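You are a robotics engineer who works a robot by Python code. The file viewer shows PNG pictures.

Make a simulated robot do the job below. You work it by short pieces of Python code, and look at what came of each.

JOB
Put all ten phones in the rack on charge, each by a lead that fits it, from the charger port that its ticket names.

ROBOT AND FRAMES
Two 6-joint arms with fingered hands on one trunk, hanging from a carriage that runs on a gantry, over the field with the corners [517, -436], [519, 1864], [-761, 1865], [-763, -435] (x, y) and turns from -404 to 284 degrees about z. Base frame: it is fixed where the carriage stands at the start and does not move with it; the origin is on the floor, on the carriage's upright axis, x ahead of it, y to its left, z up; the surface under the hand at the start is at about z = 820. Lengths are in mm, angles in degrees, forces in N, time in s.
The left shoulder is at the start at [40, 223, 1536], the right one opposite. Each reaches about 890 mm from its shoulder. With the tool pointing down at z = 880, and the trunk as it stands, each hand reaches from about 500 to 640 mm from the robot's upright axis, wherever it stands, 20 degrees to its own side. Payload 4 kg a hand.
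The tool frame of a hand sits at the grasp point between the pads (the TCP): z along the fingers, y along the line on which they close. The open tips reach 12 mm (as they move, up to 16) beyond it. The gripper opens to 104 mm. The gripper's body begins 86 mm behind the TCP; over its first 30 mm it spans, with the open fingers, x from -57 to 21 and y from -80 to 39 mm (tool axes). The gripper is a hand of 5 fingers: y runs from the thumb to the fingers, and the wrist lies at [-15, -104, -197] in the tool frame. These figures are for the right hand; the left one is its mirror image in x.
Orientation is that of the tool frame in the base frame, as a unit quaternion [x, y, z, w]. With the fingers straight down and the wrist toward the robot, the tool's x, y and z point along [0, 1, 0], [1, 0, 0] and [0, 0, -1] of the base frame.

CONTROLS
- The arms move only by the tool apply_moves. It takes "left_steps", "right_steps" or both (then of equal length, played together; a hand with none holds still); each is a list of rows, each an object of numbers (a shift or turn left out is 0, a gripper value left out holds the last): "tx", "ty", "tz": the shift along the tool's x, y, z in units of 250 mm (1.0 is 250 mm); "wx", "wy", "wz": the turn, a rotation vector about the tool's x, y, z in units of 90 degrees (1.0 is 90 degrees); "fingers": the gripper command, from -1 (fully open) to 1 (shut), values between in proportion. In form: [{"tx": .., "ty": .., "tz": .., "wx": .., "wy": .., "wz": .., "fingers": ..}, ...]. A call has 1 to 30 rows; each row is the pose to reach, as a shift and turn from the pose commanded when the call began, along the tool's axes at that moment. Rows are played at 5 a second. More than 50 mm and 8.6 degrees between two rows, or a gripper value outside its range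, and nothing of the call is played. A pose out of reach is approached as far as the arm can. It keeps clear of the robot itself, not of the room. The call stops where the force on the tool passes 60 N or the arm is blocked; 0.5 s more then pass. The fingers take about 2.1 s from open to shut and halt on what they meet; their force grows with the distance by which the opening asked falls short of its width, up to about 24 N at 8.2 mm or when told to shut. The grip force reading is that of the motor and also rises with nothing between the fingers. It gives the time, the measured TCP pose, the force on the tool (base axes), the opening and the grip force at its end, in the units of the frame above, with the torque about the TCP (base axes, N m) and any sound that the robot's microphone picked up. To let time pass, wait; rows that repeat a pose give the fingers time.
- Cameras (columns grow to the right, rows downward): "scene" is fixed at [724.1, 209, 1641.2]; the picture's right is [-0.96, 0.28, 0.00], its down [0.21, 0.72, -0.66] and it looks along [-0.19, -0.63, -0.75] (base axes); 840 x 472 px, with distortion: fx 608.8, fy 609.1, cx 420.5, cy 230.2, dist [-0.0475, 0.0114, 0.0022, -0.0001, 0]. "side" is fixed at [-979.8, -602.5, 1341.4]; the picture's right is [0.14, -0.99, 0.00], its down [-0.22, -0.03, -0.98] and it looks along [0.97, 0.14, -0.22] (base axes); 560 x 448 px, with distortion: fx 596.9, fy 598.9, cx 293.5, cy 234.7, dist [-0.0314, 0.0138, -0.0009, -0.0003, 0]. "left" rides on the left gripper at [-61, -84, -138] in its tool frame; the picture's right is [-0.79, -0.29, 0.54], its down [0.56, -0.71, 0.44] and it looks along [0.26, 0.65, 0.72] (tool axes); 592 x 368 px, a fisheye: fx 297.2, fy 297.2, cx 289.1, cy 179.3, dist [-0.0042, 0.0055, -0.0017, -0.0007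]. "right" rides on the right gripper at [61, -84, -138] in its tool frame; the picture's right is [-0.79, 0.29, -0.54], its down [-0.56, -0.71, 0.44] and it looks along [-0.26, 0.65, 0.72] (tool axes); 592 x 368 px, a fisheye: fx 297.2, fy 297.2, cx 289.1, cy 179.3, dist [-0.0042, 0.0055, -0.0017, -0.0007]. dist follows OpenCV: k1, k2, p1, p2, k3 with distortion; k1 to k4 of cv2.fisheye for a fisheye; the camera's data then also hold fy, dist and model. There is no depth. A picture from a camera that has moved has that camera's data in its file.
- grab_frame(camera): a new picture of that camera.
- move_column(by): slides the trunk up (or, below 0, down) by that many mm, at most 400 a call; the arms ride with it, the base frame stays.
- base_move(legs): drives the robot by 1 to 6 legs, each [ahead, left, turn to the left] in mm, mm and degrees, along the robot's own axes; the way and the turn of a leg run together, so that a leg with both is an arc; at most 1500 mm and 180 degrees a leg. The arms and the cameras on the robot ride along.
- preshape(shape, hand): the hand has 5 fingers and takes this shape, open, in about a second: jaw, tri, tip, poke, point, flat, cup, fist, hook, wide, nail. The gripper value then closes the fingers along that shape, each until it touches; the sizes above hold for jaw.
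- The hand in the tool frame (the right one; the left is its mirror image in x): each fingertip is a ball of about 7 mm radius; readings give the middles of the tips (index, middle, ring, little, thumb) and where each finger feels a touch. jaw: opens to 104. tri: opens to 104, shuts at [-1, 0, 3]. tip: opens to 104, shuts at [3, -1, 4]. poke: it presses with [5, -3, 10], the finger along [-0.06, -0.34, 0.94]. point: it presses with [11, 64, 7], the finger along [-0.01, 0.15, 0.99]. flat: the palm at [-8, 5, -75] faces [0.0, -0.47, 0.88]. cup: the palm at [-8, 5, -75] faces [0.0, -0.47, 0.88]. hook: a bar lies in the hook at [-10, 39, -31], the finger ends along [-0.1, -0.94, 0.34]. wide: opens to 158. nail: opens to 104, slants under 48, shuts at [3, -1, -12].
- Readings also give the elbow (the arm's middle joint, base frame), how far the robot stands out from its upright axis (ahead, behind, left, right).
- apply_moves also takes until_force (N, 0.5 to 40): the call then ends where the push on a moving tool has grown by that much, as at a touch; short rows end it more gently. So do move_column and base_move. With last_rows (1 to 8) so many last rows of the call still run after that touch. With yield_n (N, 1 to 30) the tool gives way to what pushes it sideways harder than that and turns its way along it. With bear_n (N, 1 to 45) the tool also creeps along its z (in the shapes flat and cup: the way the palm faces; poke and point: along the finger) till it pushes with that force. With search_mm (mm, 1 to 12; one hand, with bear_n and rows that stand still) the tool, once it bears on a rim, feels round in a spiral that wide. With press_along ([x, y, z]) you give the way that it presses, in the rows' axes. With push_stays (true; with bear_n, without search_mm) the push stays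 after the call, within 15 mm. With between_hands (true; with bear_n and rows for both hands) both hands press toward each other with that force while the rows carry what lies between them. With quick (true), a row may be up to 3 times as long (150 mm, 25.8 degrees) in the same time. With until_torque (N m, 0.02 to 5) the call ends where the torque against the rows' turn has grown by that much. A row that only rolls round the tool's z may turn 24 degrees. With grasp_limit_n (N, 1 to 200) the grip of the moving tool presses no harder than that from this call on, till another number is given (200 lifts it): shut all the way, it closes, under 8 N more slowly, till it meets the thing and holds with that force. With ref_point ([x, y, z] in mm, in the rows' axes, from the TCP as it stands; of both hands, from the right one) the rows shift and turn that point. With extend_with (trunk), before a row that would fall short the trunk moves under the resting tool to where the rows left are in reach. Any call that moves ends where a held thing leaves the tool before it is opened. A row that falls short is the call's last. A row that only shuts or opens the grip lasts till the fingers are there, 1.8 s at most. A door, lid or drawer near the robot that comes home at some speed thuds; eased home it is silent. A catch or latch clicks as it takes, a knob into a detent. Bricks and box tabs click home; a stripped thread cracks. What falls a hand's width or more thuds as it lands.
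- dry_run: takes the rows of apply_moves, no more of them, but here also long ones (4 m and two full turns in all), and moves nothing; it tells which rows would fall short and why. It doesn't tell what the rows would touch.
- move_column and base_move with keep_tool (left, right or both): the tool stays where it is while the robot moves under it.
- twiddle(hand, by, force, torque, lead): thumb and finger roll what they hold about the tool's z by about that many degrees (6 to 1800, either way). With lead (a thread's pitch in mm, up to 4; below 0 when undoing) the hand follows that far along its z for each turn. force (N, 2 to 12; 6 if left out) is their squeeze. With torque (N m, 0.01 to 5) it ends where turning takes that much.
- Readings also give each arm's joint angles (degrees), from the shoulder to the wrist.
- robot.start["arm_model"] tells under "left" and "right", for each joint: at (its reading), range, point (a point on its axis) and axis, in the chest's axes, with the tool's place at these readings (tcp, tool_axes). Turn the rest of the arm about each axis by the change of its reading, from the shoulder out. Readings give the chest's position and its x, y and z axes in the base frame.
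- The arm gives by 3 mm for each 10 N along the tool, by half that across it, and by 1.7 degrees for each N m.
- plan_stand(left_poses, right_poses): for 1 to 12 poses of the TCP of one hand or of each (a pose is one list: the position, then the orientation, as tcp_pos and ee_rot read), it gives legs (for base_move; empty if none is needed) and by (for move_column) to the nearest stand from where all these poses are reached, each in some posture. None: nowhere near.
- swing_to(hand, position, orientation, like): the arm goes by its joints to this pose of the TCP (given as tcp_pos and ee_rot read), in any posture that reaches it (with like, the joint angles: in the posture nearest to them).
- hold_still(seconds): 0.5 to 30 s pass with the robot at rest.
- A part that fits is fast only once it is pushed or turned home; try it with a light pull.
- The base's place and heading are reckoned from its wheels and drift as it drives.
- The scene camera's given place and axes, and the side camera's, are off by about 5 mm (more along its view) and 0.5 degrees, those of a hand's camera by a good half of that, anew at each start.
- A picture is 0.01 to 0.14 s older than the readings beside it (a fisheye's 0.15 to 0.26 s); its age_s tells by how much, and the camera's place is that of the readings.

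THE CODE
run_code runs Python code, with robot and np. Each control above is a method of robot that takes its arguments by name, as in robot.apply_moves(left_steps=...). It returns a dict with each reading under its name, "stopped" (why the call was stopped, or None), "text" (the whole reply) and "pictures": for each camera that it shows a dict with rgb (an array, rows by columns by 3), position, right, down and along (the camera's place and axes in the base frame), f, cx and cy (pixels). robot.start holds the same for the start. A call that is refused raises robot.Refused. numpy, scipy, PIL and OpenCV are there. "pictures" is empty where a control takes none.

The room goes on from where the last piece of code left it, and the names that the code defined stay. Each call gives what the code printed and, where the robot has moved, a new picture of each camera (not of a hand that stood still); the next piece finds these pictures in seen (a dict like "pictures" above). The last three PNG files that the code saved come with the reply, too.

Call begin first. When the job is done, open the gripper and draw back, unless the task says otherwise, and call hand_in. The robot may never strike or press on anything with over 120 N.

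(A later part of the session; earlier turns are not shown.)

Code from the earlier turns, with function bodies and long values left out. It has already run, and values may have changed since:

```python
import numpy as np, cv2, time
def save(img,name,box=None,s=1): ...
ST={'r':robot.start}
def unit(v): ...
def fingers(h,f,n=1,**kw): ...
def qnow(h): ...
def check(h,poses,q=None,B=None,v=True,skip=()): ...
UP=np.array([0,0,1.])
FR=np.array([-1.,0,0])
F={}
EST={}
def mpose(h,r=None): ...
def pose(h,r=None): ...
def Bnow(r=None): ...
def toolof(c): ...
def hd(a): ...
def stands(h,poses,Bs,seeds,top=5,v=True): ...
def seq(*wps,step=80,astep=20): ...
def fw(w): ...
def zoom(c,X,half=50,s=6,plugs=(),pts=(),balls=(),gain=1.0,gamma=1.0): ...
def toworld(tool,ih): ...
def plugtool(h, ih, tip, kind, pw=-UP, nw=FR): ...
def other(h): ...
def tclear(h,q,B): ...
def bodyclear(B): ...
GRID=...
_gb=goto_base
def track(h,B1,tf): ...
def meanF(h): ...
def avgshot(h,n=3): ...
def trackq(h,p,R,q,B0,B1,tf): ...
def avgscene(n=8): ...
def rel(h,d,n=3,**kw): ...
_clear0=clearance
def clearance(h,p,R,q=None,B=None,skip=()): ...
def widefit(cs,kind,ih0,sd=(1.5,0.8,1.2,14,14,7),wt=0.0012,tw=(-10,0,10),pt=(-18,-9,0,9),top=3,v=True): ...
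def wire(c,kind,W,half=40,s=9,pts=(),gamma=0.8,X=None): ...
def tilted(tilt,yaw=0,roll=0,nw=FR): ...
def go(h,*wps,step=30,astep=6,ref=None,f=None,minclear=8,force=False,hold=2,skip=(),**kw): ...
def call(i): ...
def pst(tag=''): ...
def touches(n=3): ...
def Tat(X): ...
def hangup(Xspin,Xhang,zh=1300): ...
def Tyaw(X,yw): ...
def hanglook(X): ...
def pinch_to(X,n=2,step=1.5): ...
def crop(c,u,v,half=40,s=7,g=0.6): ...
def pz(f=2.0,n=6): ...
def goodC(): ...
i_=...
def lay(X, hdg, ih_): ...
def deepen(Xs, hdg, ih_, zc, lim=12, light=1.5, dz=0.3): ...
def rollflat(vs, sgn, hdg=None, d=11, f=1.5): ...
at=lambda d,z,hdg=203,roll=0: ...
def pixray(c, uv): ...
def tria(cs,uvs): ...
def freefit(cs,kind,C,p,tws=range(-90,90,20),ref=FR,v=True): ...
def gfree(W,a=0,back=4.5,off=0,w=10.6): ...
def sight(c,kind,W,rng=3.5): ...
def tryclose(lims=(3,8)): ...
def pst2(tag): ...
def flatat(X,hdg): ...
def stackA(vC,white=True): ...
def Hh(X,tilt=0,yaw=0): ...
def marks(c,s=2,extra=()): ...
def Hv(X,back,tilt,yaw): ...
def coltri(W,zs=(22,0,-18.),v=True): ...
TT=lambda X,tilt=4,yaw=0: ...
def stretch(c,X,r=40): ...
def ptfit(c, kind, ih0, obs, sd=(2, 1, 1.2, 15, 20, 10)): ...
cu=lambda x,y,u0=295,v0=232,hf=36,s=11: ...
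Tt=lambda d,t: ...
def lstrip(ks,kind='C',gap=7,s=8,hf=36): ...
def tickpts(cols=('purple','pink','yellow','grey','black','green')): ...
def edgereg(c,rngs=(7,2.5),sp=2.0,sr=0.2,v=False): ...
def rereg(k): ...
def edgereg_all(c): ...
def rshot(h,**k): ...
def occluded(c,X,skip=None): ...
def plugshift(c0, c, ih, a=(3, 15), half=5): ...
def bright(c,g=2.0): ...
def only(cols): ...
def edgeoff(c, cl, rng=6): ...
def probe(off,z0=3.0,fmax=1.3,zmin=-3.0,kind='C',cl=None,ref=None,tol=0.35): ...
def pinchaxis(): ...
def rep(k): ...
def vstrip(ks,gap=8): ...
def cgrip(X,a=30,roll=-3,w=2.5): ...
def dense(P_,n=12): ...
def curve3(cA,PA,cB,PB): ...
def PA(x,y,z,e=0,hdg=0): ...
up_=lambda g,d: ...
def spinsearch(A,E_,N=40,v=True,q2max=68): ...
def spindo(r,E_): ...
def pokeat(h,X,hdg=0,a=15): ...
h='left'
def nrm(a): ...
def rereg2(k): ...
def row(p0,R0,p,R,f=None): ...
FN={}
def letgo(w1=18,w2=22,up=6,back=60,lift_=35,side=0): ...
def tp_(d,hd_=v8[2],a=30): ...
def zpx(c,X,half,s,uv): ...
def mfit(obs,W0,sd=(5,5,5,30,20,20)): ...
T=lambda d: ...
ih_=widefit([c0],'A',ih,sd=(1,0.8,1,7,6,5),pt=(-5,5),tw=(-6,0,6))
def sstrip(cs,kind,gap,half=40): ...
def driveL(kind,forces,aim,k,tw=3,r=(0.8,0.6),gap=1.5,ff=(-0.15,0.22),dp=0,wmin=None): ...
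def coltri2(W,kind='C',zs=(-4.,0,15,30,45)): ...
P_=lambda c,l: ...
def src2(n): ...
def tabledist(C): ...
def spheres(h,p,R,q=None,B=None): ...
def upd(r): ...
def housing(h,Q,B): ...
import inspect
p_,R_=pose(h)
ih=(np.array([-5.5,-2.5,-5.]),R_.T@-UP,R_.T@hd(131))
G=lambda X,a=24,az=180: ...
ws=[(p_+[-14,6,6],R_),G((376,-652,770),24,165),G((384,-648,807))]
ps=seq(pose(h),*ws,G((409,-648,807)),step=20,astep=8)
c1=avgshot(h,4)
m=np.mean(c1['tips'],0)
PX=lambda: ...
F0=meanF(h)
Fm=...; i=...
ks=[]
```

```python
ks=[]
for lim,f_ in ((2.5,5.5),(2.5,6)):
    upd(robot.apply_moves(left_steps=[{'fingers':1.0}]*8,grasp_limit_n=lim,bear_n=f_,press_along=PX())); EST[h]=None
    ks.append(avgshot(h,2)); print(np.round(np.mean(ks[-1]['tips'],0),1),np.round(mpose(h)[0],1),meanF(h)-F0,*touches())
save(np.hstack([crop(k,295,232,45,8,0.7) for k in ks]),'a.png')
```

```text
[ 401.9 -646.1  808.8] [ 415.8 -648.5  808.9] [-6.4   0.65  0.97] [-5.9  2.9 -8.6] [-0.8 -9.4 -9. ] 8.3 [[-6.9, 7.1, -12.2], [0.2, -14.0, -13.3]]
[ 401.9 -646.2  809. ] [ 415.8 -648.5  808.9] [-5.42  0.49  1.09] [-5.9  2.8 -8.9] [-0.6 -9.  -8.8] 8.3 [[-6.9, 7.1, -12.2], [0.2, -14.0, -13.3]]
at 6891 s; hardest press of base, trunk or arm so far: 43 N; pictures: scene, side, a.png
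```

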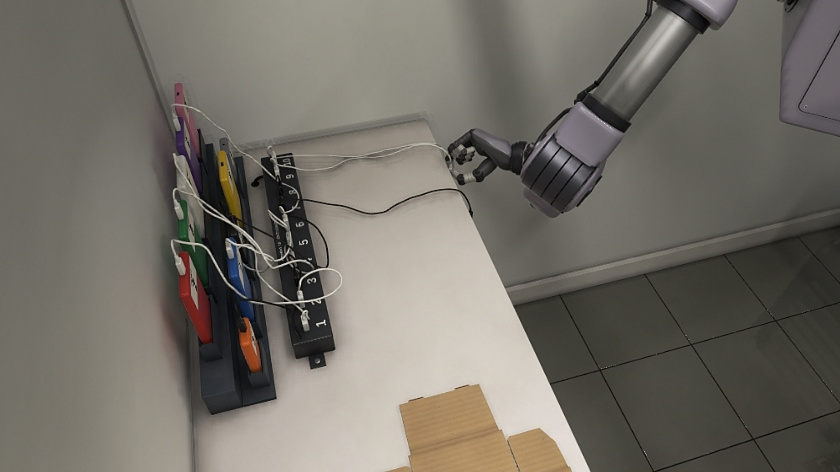

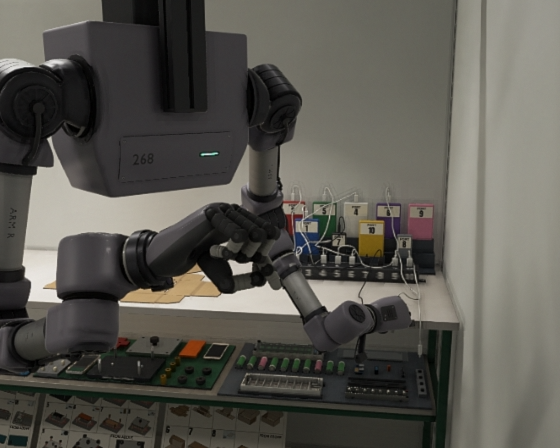

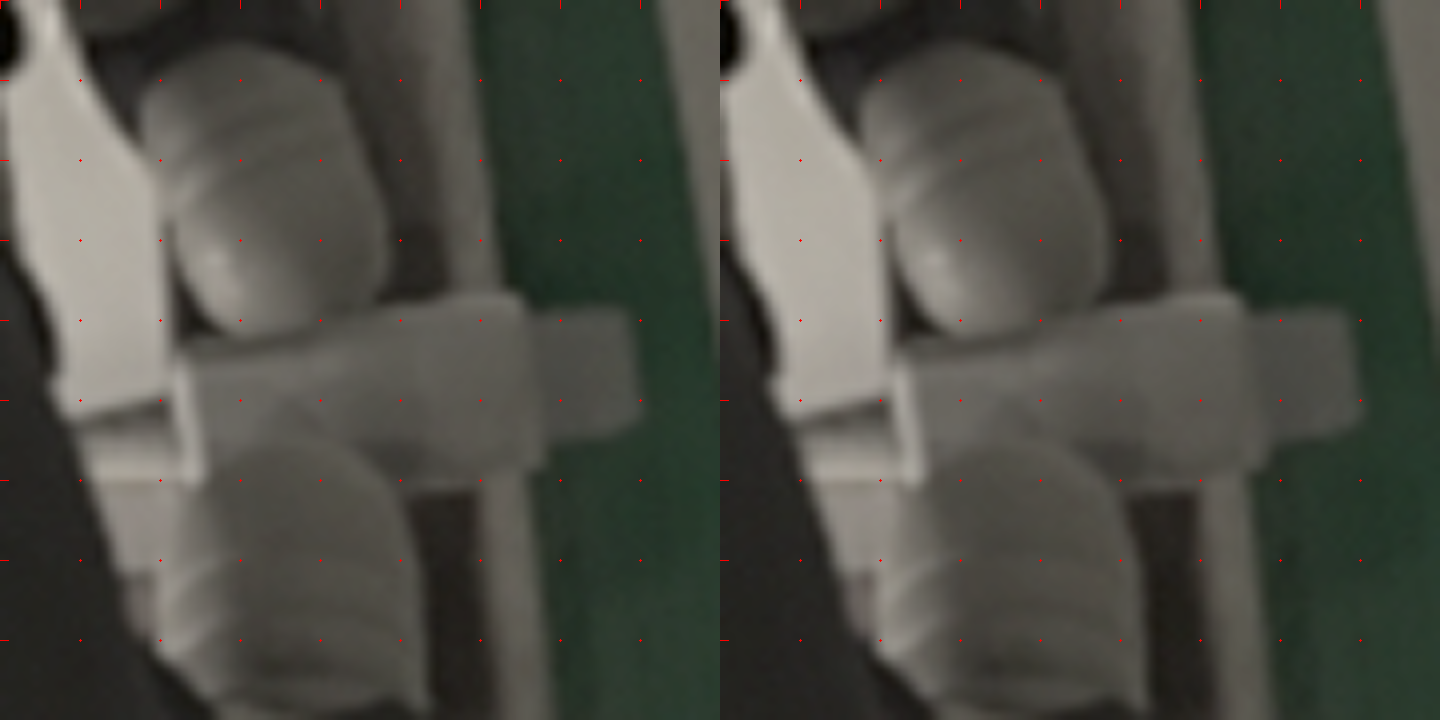

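```python
for lim in (5,8): upd(robot.apply_moves(left_steps=[{'fingers':1.0}]*5,grasp_limit_n=lim,bear_n=4,press_along=PX())); EST[h]=None
cA=avgshot(h,4); print(*touches()); pT,RT=toolof(cA); m=np.mean(cA['tips'],0); print(m)
ih0=(RT.T@(m+[5.0,0,-4.5]-pT),RT.T@-UP,RT.T@FR); print(ih0)
rel(h,[-25,0,0],n=6); p_,R_=pose(h); go(h,(p_+[-5,0,-35],R_),step=8,minclear=0); cB=avgshot(h,6); print(*touches())
ia=widefit([cB],'C',ih0,sd=(2,1,0.8,6,6,5),pt=(-6,0,6),tw=(-8,0,8)); print(ia)
save(np.hstack([wire(stretch(cA,m),'C',toworld(toolof(cA),ih0),40,7),wire(cB,'C',toworld(toolof(cB),ia),40,7,gamma=0.6),crop(cB,295,232,40,7,0.6)]),'a.png')
```

```text
[-5.8  2.7 -7.5] [-1.1 -9.9 -7.3] 6.4 [[-7.0, 7.5, -11.9], [-0.2, -13.9, -13.4]]
[ 399.6  -646.02  808.63]
(array([-5.6 , -3.7 , -6.25]), array([-0.88, -0.23,  0.41]), array([-0.39, -0.11, -0.91]))
[-4.8  2.8 -7.6] [-2.9 -8.8 -5.1] 5.2 [[-7.0, 7.5, -11.9], [0.4, -12.9, -13.1]]
 wide [(0.121, [0.5, 0.7, 0.4, 2.8, -9.4, 7.8]), (0.12, [0.5, 0.6, 0.5, 6.0, -9.4, 8.5]), (0.118, [0.5, 0.5, 0.8, 4.5, -4.8, 9.7])]
(array([-6.76, -2.63, -7.16]), array([-0.96, -0.12,  0.25]), array([-0.23, -0.13, -0.96]))
at 6901 s; hardest press of base, trunk or arm so far: 43 N; pictures: scene, left, side, a.png
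```

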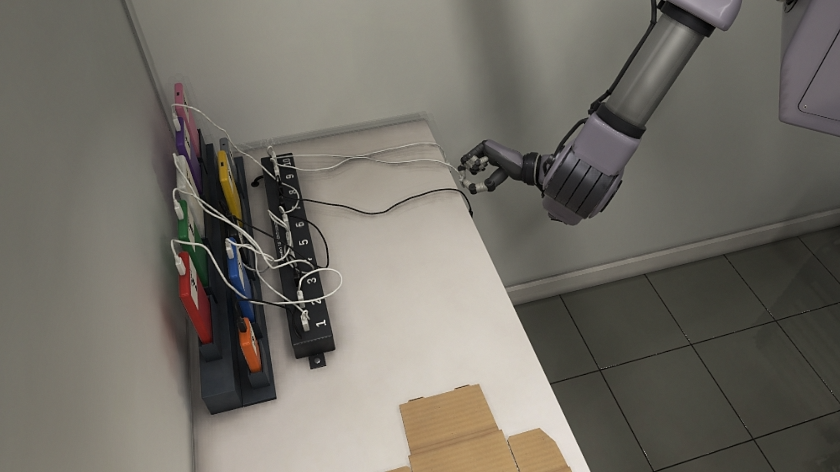

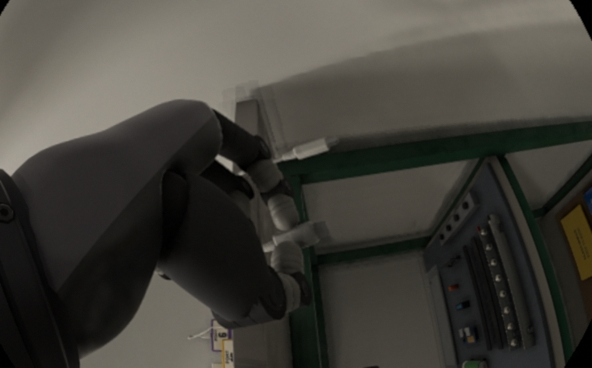

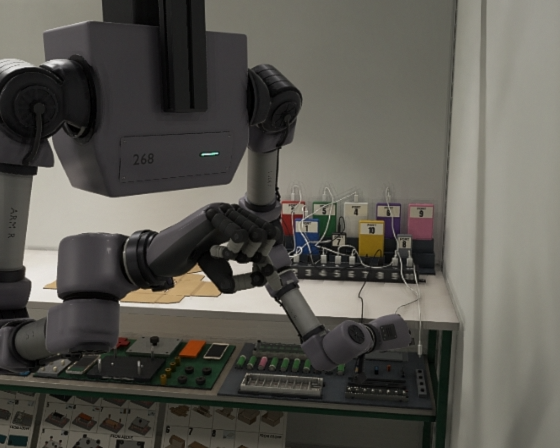

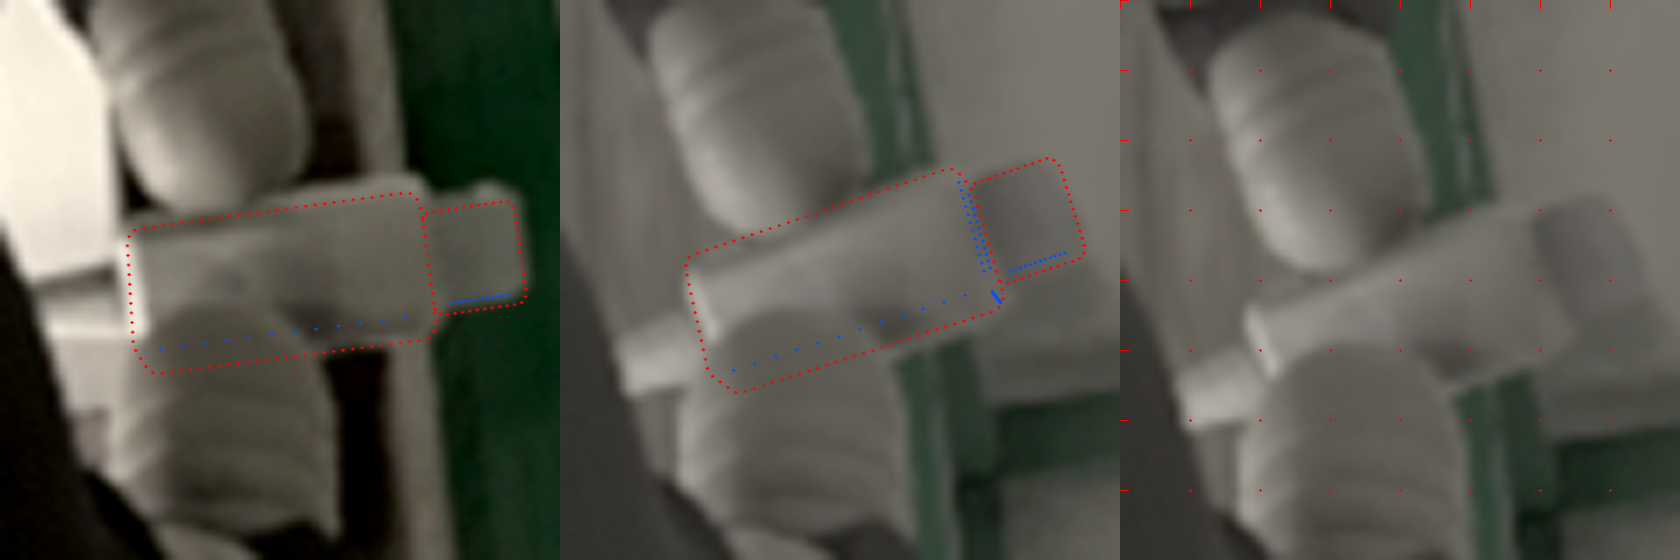

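```python
fingers(h,1.0,2,grasp_limit_n=5); ih=ia
HP=lambda X,az:plugtool(h,ih,np.array(X,float)-18.25*UP,'C',-UP,hd(az))
ws=[HP((386,-655,745),180),HP((388,-660,728),195),HP((388,-660,724),215),HP((389,-660,724),180)]
print(check(h,seq(pose(h),*ws,step=20,astep=8),v=False)); print([clearance(h,*g)[:3] for g in ws])
go(h,*ws,step=8,astep=4,minclear=0); upd(robot.hold_still(seconds=1)); c1=avgshot(h,4); print(*touches(),meanF(h),np.round(qnow(h))); s1=avgscene(); m=np.mean(c1['tips'],0)
save(np.hstack([wire(c1,'C',toworld(toolof(c1),ih),50,7,gamma=0.6),zoom(s1,np.array([480,-660,810.]),70,5)]),'a.png')
```

```text
{'n': 13, 'bad': None, 'margin': 22, 'jump': 8, 'clear': (8.6, 'table', 7, 7), 'q': array([-19.,  14.,   0.,  51., -68., -79.,  70.])}
[(32.3, 'table', 7), (21.1, 'table', 7), (8.6, 'table', 7), (29.3, 'table', 7)]
[-4.4  2.7 -8.5] [-3.3 -9.1 -5.4] 6.2 [[-7.2, 7.9, -11.6], [-0.2, -12.5, -12.7]] [-0.38  0.15 -0.11] [-19.  14.   0.  51. -68. -80.  70.]
at 6910 s; hardest press of base, trunk or arm so far: 43 N; pictures: scene, left, side, a.png
```

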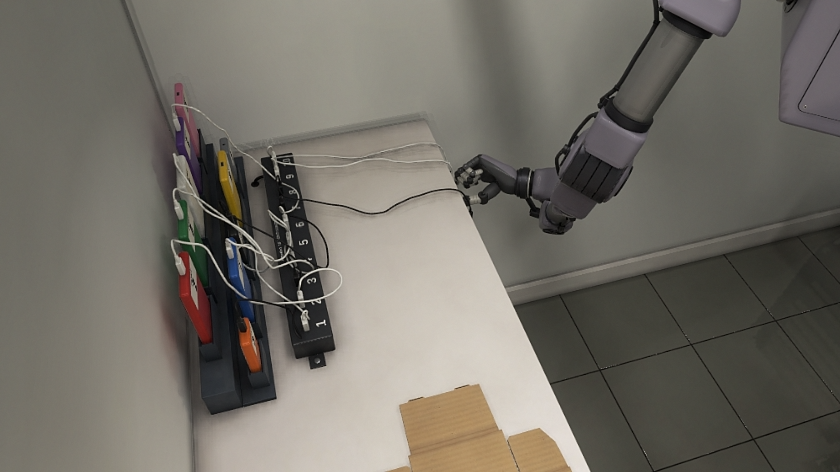

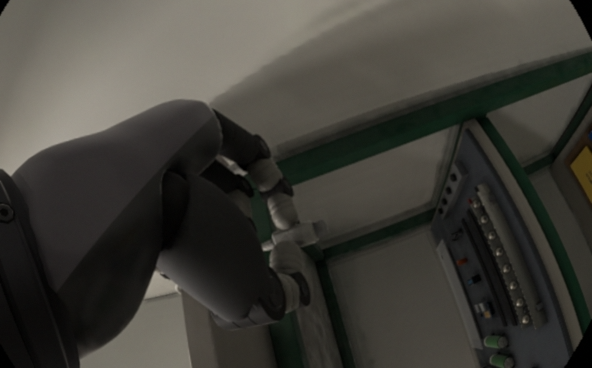

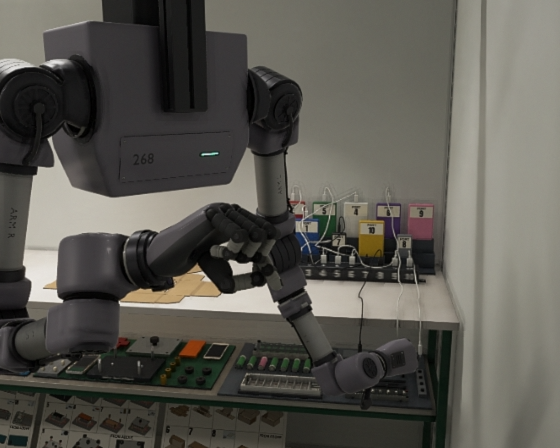

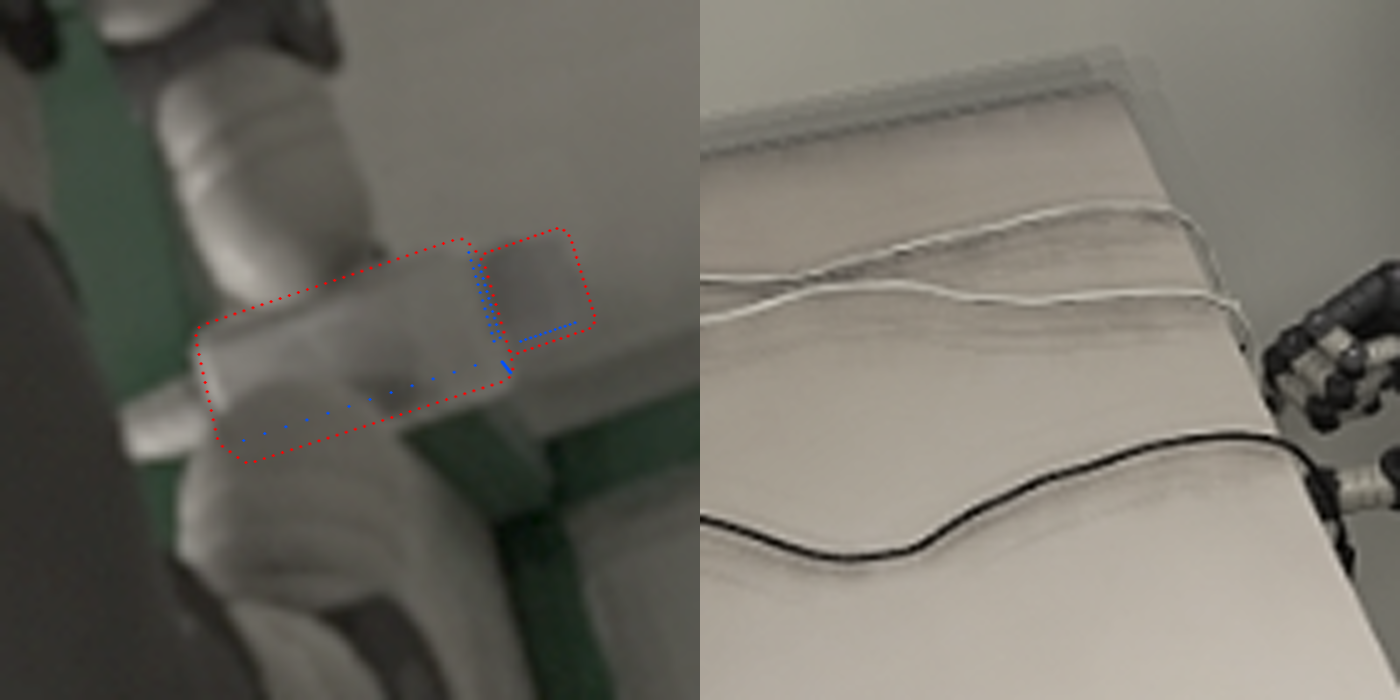

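```python
W0=toworld(toolof(c1),ih); ks=[c1]
upd(robot.apply_moves(left_steps=[{'fingers':fw(w_)} for w_ in (10,12,14,17,20,20)])); EST[h]=None
for i in range(2): upd(robot.hold_still(seconds=1.5)); ks.append(avgshot(h,4))
print(*touches(1)); save(np.hstack([crop(k,295,232,45,7,0.6) for k in ks]),'a.png')
```

```text
None None 19.0 [[-7.8, 16.9, -12.4], [-0.2, -17.7, -13.1]]
at 6917 s; hardest press of base, trunk or arm so far: 43 N; pictures: scene, left, side, a.png
```

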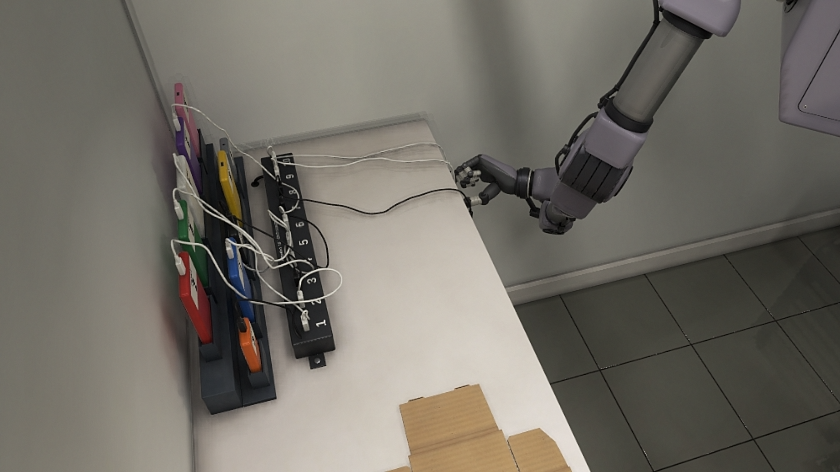

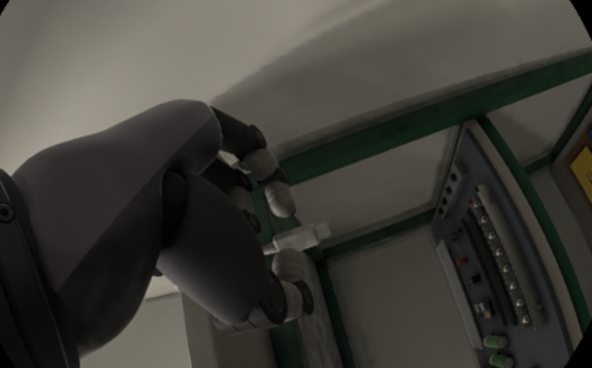

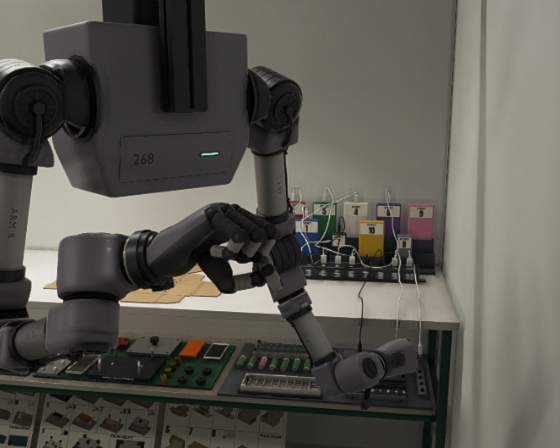

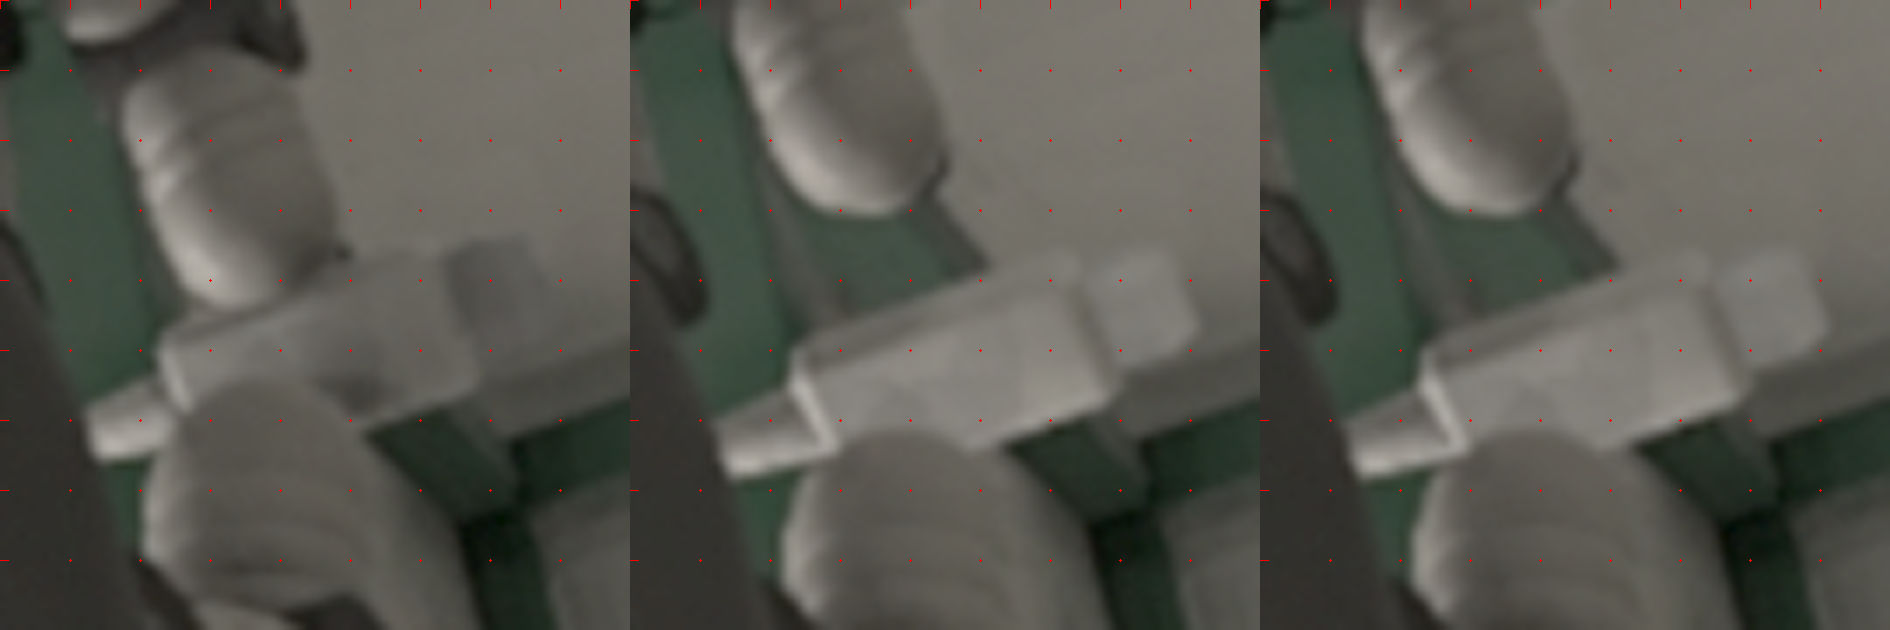

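```python
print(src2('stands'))
k3=ks[-1]; cpx=lambda u,c0=(295,232),half=45,s=7:np.array(c0)-half+(np.array(u,float)+0.5)/s-0.5
L_,W_,T_=11.4,5.4,3.0
obs=[(k3,k_,cpx(u)) for k_,u in (((-L_,W_,T_),(165,375)),((L_,W_,T_),(442,285)),((L_,-W_,T_),(485,392)),((-L_,W_,-T_),(168,350)),((L_,W_,-T_),(440,252)))]
Wp=mfit(obs,(W0[0],-UP,hd(135)),sd=(2.5,2.5,2,30,6,6)); print(W0,Wp,np.degrees(np.arctan2(Wp[2][1],Wp[2][0])))
save(wire(k3,'C',Wp,45,9,gamma=0.6),'a.png')
for az in (125,135,145,155):
    for a in (10,25,40,50):
        g=gfree((Wp[0],-UP,hd(az)),a); o=check(h,seq(pose(h),g,step=20,astep=8),v=False); print(az,a,o['bad'],o['margin'],clearance(h,*g,o['q'],Bnow())[:3],np.round(housing(h,o['q'],Bnow())[0][0][0]))
```

```text
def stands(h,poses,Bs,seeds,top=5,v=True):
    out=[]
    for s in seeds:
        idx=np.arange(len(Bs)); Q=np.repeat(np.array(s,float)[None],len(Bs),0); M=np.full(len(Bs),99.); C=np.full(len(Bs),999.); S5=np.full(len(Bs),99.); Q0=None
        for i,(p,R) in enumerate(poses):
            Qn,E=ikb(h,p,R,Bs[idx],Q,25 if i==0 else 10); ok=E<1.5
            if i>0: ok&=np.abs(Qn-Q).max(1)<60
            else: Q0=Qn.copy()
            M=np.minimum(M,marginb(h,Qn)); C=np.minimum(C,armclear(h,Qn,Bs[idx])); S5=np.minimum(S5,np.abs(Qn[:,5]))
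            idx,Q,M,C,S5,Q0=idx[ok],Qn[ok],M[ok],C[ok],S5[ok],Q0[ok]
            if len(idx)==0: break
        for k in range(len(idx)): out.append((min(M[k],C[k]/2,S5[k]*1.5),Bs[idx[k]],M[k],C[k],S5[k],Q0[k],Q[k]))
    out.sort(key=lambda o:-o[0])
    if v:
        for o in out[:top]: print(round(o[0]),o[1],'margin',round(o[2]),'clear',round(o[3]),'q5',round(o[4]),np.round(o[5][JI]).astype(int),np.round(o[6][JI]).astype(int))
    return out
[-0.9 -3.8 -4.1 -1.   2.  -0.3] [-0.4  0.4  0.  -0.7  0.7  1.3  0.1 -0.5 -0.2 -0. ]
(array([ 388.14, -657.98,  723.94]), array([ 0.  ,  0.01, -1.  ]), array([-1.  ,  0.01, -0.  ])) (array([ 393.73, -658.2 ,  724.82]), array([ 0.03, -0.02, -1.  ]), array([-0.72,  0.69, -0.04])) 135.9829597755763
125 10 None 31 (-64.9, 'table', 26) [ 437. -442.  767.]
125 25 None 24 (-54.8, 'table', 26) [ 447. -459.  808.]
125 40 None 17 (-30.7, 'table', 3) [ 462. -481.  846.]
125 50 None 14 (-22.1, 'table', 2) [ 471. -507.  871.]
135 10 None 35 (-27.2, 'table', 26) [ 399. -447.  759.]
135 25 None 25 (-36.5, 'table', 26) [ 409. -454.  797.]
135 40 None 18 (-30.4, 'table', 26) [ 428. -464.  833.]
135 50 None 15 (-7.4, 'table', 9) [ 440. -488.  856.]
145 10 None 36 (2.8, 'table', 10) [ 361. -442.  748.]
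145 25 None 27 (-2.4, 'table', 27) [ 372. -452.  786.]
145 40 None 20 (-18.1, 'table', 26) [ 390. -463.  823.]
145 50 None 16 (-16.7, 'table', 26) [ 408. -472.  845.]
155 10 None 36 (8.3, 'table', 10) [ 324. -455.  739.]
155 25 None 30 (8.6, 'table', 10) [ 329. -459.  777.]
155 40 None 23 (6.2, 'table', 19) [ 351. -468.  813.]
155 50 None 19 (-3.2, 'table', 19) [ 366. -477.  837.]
at 6917 s; hardest press of base, trunk or arm so far: 43 N; pictures: a.png
```

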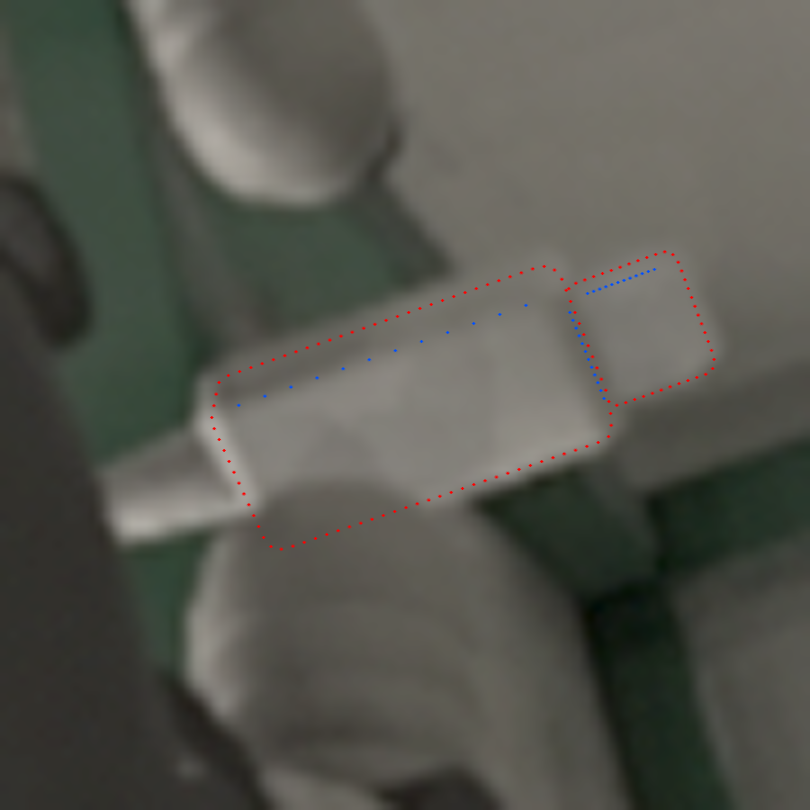

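```python
Bs=np.array([[x,y,z,t] for x in range(-300,201,50) for y in range(-400,201,50) for z in (1200,1270,1340,1410,1480) for t in range(-170,-50,15)],float); print(len(Bs),GRID[h].min(0),GRID[h].max(0))
for az,a in ((138,15),(138,25),(142,20)):
    g=gfree((Wp[0],-UP,hd(az)),a); out=[o for o in stands(h,[g],Bs,[qnow(h)],v=False) if o[0]>=12]
    Q=np.array([o[6] for o in out]); B=np.array([o[1] for o in out]); C_,r_=housing(h,Q,B); d=(tabledist(C_)-r_).min(1); i=np.argsort(-d)
    print(az,a,len(out),clearance(h,*g)[:3])
    for j in i[:5]: print('  ',round(d[j]),round(out[j][0]),B[j],np.round(Q[j]),np.round(C_[j,0]))
```

```text
5720 [ -50. -420. 1340. -130.] [ 200.   80. 1590.   10.]
138 15 423 (-1.9, 'table', 9)
   -7 19 [-300. -200. 1200. -125.] [ -44.   48.    0.   21. -116.  -65.  152.] [ 376. -452.  811.]
   -7 14 [-250. -150. 1200. -140.] [ -52.   40.    0.   20. -103.  -66.  151.] [ 376. -452.  810.]
   -8 14 [-250.  -50. 1200. -125.] [ -23.   53.    0.   16. -129.  -51.  150.] [ 377. -451.  809.]
   -8 15 [-300. -250. 1200. -125.] [ -51.   45.    0.   26. -112.  -69.  150.] [ 377. -451.  809.]
   -9 23 [-300. -150. 1200. -110.] [ -20.   55.    0.   27. -140.  -50.  149.] [ 378. -451.  808.]
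138 25 577 (-2.0, 'table', 9)
   92 13 [ -50.  -50. 1200.  -65.] [ 35. -10.   0.  30. -26.  14. -48.] [ 277. -475.  783.]
   90 12 [-100.  -50. 1200.  -80.] [ 23.   8.   0.  48. -22.   8. -35.] [ 282. -471.  771.]
   86 25 [-150. -100. 1200.  -65.] [ 35.   2.   0.  27. -42.  22. -25.] [ 287. -468.  762.]
   85 15 [ -50. -100. 1200.  -65.] [ 23.  -7.   0.  47. -50.  12. -23.] [ 288. -468.  760.]
   85 21 [-100. -100. 1200.  -65.] [ 27.  -2.   0.  39. -47.  16. -22.] [ 289. -467.  760.]
142 20 665 (1.4, 'table', 10)
   14 13 [   0. -200. 1200.  -80.] [  -9.   14.    0.   83. -137.   -9.   85.] [ 371. -448.  756.]
   6 16 [ -50. -250. 1200.  -80.] [ -15.   24.    0.   86. -134.  -12.   93.] [ 375. -448.  763.]
   4 15 [ -50. -300. 1200.  -80.] [ -24.   27.    0.   91. -130.  -17.   93.] [ 374. -448.  762.]
   3 15 [-300. -250. 1270. -110.] [ -21.   47.    0.   17. -142.  -58.  154.] [ 367. -459.  825.]
   3 18 [-300. -100. 1200. -110.] [ -11.   56.    0.   26. -146.  -39.  154.] [ 367. -459.  825.]
at 6917 s; hardest press of base, trunk or arm so far: 43 N; pictures: none, as the robot has not moved
```

```python
i_=int(_clear0.__code__.co_filename[4:]); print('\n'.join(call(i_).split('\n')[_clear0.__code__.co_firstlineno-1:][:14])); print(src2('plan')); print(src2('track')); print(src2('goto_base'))
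for az,a in ((138,25),(142,25),(142,18),(146,22)):
    g=gfree((Wp[0],-UP,hd(az)),a); C_,r_=spheres(h,*g); d=tabledist(C_)-r_; i=np.argsort(d)[:4]
    print(az,a,[(int(j),np.round(g[1].T@(C_[j]-g[0])).tolist(),r_[j],np.round(C_[j]).tolist(),round(d[j])) for j in i])
ih_=(np.array([-6.8,-2.3,-10.]),unit([-0.88,-0.23,0.41]),unit([-0.39,-0.11,-0.91]))
for yw in (0,8,16,24): print(yw,clearance(h,*plugtool(h,ih_,F['s_pink']['X']+[0,0,-4],'C',*tilted(0,yw)))[:3])
```

```text
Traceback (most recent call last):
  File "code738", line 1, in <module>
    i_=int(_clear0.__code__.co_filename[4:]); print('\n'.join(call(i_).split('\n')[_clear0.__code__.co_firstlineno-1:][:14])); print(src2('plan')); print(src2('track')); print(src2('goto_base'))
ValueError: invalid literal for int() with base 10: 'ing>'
at 6917 s; hardest press of base, trunk or arm so far: 43 N; pictures: none, as the robot has not moved
```

```python
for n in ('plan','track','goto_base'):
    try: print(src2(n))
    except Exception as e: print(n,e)
for az,a in ((138,25),(142,25),(142,18),(146,22)):
    g=gfree((Wp[0],-UP,hd(az)),a); C_,r_=spheres(h,*g); d=tabledist(C_)-r_; i=np.argsort(d)[:4]
    print(az,a,[(int(j),np.round(g[1].T@(C_[j]-g[0])).tolist(),float(r_[j]),np.round(C_[j]).tolist(),round(d[j])) for j in i])
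ih_=(np.array([-6.8,-2.3,-10.]),unit([-0.88,-0.23,0.41]),unit([-0.39,-0.11,-0.91]))
for yw in (0,8,16,24): print(yw,clearance(h,*plugtool(h,ih_,F['s_pink']['X']+[0,0,-4],'C',*tilted(0,yw)))[:3])
```

```text
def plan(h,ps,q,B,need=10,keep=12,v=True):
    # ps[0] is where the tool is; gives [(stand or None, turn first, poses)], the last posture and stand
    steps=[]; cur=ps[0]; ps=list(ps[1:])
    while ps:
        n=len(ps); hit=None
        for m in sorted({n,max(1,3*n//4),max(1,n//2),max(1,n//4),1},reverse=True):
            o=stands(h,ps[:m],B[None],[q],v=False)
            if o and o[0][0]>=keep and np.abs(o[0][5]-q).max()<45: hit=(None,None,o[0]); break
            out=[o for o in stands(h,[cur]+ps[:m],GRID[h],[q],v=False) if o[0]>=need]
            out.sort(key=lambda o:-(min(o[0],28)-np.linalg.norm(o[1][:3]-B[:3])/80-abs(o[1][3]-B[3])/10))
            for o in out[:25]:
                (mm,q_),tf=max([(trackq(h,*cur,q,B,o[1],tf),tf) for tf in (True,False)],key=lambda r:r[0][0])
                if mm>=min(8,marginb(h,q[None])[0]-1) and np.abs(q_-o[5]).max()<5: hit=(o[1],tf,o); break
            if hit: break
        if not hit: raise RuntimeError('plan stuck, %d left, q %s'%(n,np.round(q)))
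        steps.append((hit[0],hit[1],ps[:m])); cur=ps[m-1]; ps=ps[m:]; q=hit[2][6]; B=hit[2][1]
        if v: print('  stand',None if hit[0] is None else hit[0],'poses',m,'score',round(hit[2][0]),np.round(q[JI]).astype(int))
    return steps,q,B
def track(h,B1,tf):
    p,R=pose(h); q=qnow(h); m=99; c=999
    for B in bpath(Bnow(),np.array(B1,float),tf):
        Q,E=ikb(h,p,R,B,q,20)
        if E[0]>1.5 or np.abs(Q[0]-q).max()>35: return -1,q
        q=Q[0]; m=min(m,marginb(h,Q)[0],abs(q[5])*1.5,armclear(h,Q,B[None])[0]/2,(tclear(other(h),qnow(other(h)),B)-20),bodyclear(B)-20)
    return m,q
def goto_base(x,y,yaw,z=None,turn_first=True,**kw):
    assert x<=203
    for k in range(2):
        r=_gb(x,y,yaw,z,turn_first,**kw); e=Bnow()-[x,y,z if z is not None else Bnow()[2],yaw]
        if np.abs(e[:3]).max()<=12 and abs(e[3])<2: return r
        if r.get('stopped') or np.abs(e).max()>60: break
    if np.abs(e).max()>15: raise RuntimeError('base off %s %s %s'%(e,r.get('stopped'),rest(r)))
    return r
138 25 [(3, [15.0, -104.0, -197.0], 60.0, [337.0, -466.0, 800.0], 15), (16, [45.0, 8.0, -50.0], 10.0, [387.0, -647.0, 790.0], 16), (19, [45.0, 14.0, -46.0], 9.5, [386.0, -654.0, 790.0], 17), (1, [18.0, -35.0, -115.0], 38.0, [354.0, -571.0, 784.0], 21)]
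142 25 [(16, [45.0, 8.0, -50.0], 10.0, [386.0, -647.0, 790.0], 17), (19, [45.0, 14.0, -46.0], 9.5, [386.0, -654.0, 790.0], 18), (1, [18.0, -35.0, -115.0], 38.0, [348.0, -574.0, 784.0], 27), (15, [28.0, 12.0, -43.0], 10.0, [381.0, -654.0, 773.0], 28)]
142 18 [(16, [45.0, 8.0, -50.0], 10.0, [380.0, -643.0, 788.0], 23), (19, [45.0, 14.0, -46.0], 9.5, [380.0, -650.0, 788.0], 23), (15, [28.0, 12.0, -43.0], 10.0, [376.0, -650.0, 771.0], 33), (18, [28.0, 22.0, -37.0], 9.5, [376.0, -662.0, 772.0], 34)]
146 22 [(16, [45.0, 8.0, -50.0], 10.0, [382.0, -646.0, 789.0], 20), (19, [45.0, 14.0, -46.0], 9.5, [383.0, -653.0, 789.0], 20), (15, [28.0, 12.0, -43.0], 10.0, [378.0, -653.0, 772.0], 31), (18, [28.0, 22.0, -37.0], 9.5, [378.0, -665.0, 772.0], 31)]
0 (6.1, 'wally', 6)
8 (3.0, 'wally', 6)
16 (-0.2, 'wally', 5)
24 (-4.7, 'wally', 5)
at 6917 s; hardest press of base, trunk or arm so far: 43 N; pictures: none, as the robot has not moved
```

```python
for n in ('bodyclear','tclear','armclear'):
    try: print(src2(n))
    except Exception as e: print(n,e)
print([l for l in ST['r']['text'].split('\n') if 'column' in l or 'trunk' in l or 'chest' in l])
Bs=np.array([[x,y,z,t] for x in range(-400,101,50) for y in range(-400,301,50) for z in (1000,1070,1140,1210) for t in range(-155,-20,15)],float)
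qo=qnow(other(h))
for az,a in ((139,24),):
    ps_=[gfree((Wp[0],-UP,hd(az)),a),gfree((Wp[0]+[-30,0,0],-UP,hd(az+20)),a),gfree((Wp[0]+[-40,0,0],-UP,hd(180)),a)][::-1]
    out=[o for o in stands(h,ps_,Bs,[qnow(h),np.array([20,10,0,40,-130,-30,70.]),np.array([20,10,0,40,-40,-40,-20.])],v=False) if o[0]>=12 and o[6][5]<0]
    Q=np.array([o[6] for o in out]); B=np.array([o[1] for o in out]); C_,r_=housing(h,Q,B); d=(tabledist(C_)-r_).min(1); i=np.argsort(-d)
    print(az,a,len(out))
    for j in i[:14]: print('  ',round(d[j]),round(out[j][0]),B[j],np.round(out[j][5]),np.round(Q[j]),np.round(C_[j,0]),round(tclear(other(h),qo,B[j])),round(bodyclear(B[j])))
```

```text
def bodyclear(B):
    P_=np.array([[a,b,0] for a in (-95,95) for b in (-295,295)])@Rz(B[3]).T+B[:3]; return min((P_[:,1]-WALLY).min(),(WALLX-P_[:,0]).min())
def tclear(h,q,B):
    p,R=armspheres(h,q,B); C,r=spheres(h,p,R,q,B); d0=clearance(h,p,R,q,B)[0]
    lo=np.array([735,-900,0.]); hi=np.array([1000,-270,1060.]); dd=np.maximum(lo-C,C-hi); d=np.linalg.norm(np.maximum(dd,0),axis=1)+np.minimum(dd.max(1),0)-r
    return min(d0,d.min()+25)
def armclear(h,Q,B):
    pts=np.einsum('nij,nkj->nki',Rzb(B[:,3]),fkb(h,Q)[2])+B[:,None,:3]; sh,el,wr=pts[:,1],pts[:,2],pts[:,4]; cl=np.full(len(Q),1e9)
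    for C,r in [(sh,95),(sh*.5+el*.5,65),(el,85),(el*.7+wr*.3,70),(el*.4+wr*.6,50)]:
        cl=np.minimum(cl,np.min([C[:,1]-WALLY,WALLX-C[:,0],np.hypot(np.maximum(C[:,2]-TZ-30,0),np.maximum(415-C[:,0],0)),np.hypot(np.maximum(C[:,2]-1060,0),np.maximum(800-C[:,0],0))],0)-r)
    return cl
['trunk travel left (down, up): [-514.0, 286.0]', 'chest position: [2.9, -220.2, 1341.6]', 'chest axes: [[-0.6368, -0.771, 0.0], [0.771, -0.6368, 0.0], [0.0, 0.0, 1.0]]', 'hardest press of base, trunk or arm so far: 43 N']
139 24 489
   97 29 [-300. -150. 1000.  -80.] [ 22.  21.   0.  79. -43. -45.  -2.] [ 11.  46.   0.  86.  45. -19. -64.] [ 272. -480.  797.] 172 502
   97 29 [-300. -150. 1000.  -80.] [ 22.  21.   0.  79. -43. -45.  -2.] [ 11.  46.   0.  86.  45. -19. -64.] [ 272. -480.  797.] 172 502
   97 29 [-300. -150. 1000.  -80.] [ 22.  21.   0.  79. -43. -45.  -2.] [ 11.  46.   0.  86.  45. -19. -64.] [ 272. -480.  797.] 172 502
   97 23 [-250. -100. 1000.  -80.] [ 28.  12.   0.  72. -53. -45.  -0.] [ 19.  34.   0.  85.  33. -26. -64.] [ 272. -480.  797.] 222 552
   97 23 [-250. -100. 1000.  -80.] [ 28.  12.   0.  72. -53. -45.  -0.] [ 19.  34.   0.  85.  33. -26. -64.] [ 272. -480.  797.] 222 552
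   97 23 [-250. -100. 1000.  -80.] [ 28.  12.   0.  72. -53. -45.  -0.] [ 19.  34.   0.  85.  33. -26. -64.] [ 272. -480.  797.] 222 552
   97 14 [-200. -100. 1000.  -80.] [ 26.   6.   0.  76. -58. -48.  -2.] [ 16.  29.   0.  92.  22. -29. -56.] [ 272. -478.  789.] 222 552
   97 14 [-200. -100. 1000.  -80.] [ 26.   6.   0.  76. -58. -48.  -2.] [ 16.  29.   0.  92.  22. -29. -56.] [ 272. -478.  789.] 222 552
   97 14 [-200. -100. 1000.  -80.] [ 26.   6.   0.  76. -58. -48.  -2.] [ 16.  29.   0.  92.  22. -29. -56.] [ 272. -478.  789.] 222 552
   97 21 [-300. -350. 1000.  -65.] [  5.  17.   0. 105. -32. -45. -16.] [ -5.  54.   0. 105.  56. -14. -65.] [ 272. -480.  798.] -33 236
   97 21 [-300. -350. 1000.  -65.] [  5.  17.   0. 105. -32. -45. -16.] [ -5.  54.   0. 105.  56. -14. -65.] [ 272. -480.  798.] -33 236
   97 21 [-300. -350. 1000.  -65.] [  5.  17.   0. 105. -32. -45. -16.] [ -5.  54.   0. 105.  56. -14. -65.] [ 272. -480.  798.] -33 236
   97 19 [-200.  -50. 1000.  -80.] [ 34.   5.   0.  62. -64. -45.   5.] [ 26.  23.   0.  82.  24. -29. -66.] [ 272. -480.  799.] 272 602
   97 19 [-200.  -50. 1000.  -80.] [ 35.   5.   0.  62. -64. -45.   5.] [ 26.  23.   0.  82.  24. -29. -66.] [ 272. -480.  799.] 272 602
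at 6917 s; hardest press of base, trunk or arm so far: 43 N; pictures: none, as the robot has not moved
```

```python
upd(robot.apply_moves(left_steps=[{'fingers':fw(24)}]*3)); EST[h]=None
p_,R_=pose(h); go(h,(p_+[-22,0,0],R_),gfree((Wp[0]+[-60,0,0],-UP,hd(180)),24),step=6,minclear=0)
cand=[]
for j in i:
    if d[j]<60: break
    key=tuple(B[j]); 
    if key in [c_[0] for c_ in cand] or out[j][0]<18 or tclear(other(h),qo,B[j])<100: continue
    cand.append((key,j))
res=[]
for key,j in cand:
    for tf in (True,False):
        m_,q_=track(h,B[j],tf)
        if m_>=10: res.append((round(min(m_,out[j][0])),key,tf,round(d[j]),np.round(q_).tolist(),np.round(Q[j]).tolist()))
res.sort(key=lambda r:-r[0]-r[1][2]/30)
for r_ in res[:10]: print(r_)
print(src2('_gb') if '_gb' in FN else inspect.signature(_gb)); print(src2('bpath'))
```

```text
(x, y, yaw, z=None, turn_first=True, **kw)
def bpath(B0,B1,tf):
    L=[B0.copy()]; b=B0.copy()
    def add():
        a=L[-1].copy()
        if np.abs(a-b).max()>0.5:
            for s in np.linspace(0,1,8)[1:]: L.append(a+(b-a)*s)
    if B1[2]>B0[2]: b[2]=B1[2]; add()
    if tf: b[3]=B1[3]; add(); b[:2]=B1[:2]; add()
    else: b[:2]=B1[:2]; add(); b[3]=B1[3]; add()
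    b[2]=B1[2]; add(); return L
at 6920 s; hardest press of base, trunk or arm so far: 43 N; pictures: scene, left, side
```

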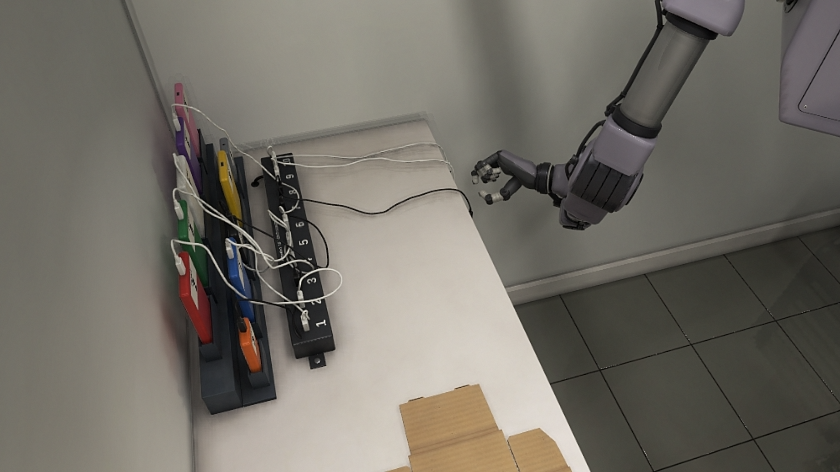

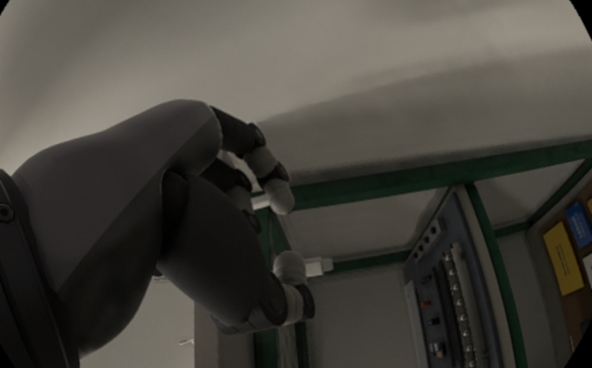

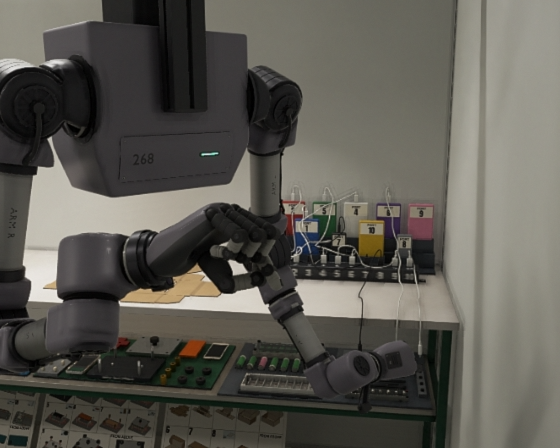

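```python
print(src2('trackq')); B0=Bnow(); q0=qnow(h); cur=pose(h); res=[]; print(len(cand))
for zi in (1200,1100):
    B1=B0.copy(); B1[2]=zi; m1,q1=trackq(h,*cur,q0,B0,B1,True); print(zi,m1,np.round(q1))
    if m1<8: continue
    for key,j in cand[:60]:
        for tf in (True,False):
            m_,q_=trackq(h,*cur,q1,B1,B[j],tf)
            if m_>=8: res.append((round(min(m_,m1,out[j][0])),key,zi,tf,round(d[j]),np.round(q_).tolist(),np.round(Q[j]).tolist()))
res.sort(key=lambda r:-r[0]-r[1][2]/30)
for r_ in res[:10]: print(r_)
```

```text
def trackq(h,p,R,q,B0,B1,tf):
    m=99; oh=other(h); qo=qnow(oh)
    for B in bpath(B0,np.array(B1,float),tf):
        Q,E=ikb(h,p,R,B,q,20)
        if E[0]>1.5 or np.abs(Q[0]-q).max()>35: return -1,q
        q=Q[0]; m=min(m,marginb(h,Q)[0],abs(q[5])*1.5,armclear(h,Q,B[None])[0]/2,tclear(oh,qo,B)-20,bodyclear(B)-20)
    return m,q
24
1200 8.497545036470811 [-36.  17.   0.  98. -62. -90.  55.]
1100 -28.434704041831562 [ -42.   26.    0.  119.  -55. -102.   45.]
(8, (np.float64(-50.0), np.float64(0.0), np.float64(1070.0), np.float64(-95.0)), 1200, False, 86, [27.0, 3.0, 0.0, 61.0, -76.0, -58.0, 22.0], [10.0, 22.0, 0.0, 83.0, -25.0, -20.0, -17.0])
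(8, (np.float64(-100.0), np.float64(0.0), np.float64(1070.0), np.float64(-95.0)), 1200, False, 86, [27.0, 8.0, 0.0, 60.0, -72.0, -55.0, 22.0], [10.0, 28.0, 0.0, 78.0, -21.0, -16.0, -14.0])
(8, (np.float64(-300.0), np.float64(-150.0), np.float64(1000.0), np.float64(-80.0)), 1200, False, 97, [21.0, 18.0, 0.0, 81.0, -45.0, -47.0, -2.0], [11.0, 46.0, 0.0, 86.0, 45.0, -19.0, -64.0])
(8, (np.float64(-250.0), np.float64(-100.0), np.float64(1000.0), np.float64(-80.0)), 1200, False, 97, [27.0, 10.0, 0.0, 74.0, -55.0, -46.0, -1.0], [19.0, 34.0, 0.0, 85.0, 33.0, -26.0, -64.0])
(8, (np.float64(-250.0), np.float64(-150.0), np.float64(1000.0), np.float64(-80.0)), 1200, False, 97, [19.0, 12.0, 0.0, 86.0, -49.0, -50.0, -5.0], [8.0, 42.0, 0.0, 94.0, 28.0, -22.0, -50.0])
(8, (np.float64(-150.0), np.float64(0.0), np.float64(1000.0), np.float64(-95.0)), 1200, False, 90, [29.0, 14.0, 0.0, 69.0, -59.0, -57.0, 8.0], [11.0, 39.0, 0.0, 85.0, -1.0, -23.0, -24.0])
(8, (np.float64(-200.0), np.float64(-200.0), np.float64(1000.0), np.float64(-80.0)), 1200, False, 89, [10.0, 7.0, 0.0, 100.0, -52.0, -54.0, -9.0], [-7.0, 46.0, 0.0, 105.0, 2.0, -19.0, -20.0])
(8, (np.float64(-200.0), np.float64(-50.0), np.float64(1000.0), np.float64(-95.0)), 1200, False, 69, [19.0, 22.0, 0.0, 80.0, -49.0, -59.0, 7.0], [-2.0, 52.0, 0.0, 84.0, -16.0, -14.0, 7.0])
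at 6920 s; hardest press of base, trunk or arm so far: 43 N; pictures: none, as the robot has not moved
```

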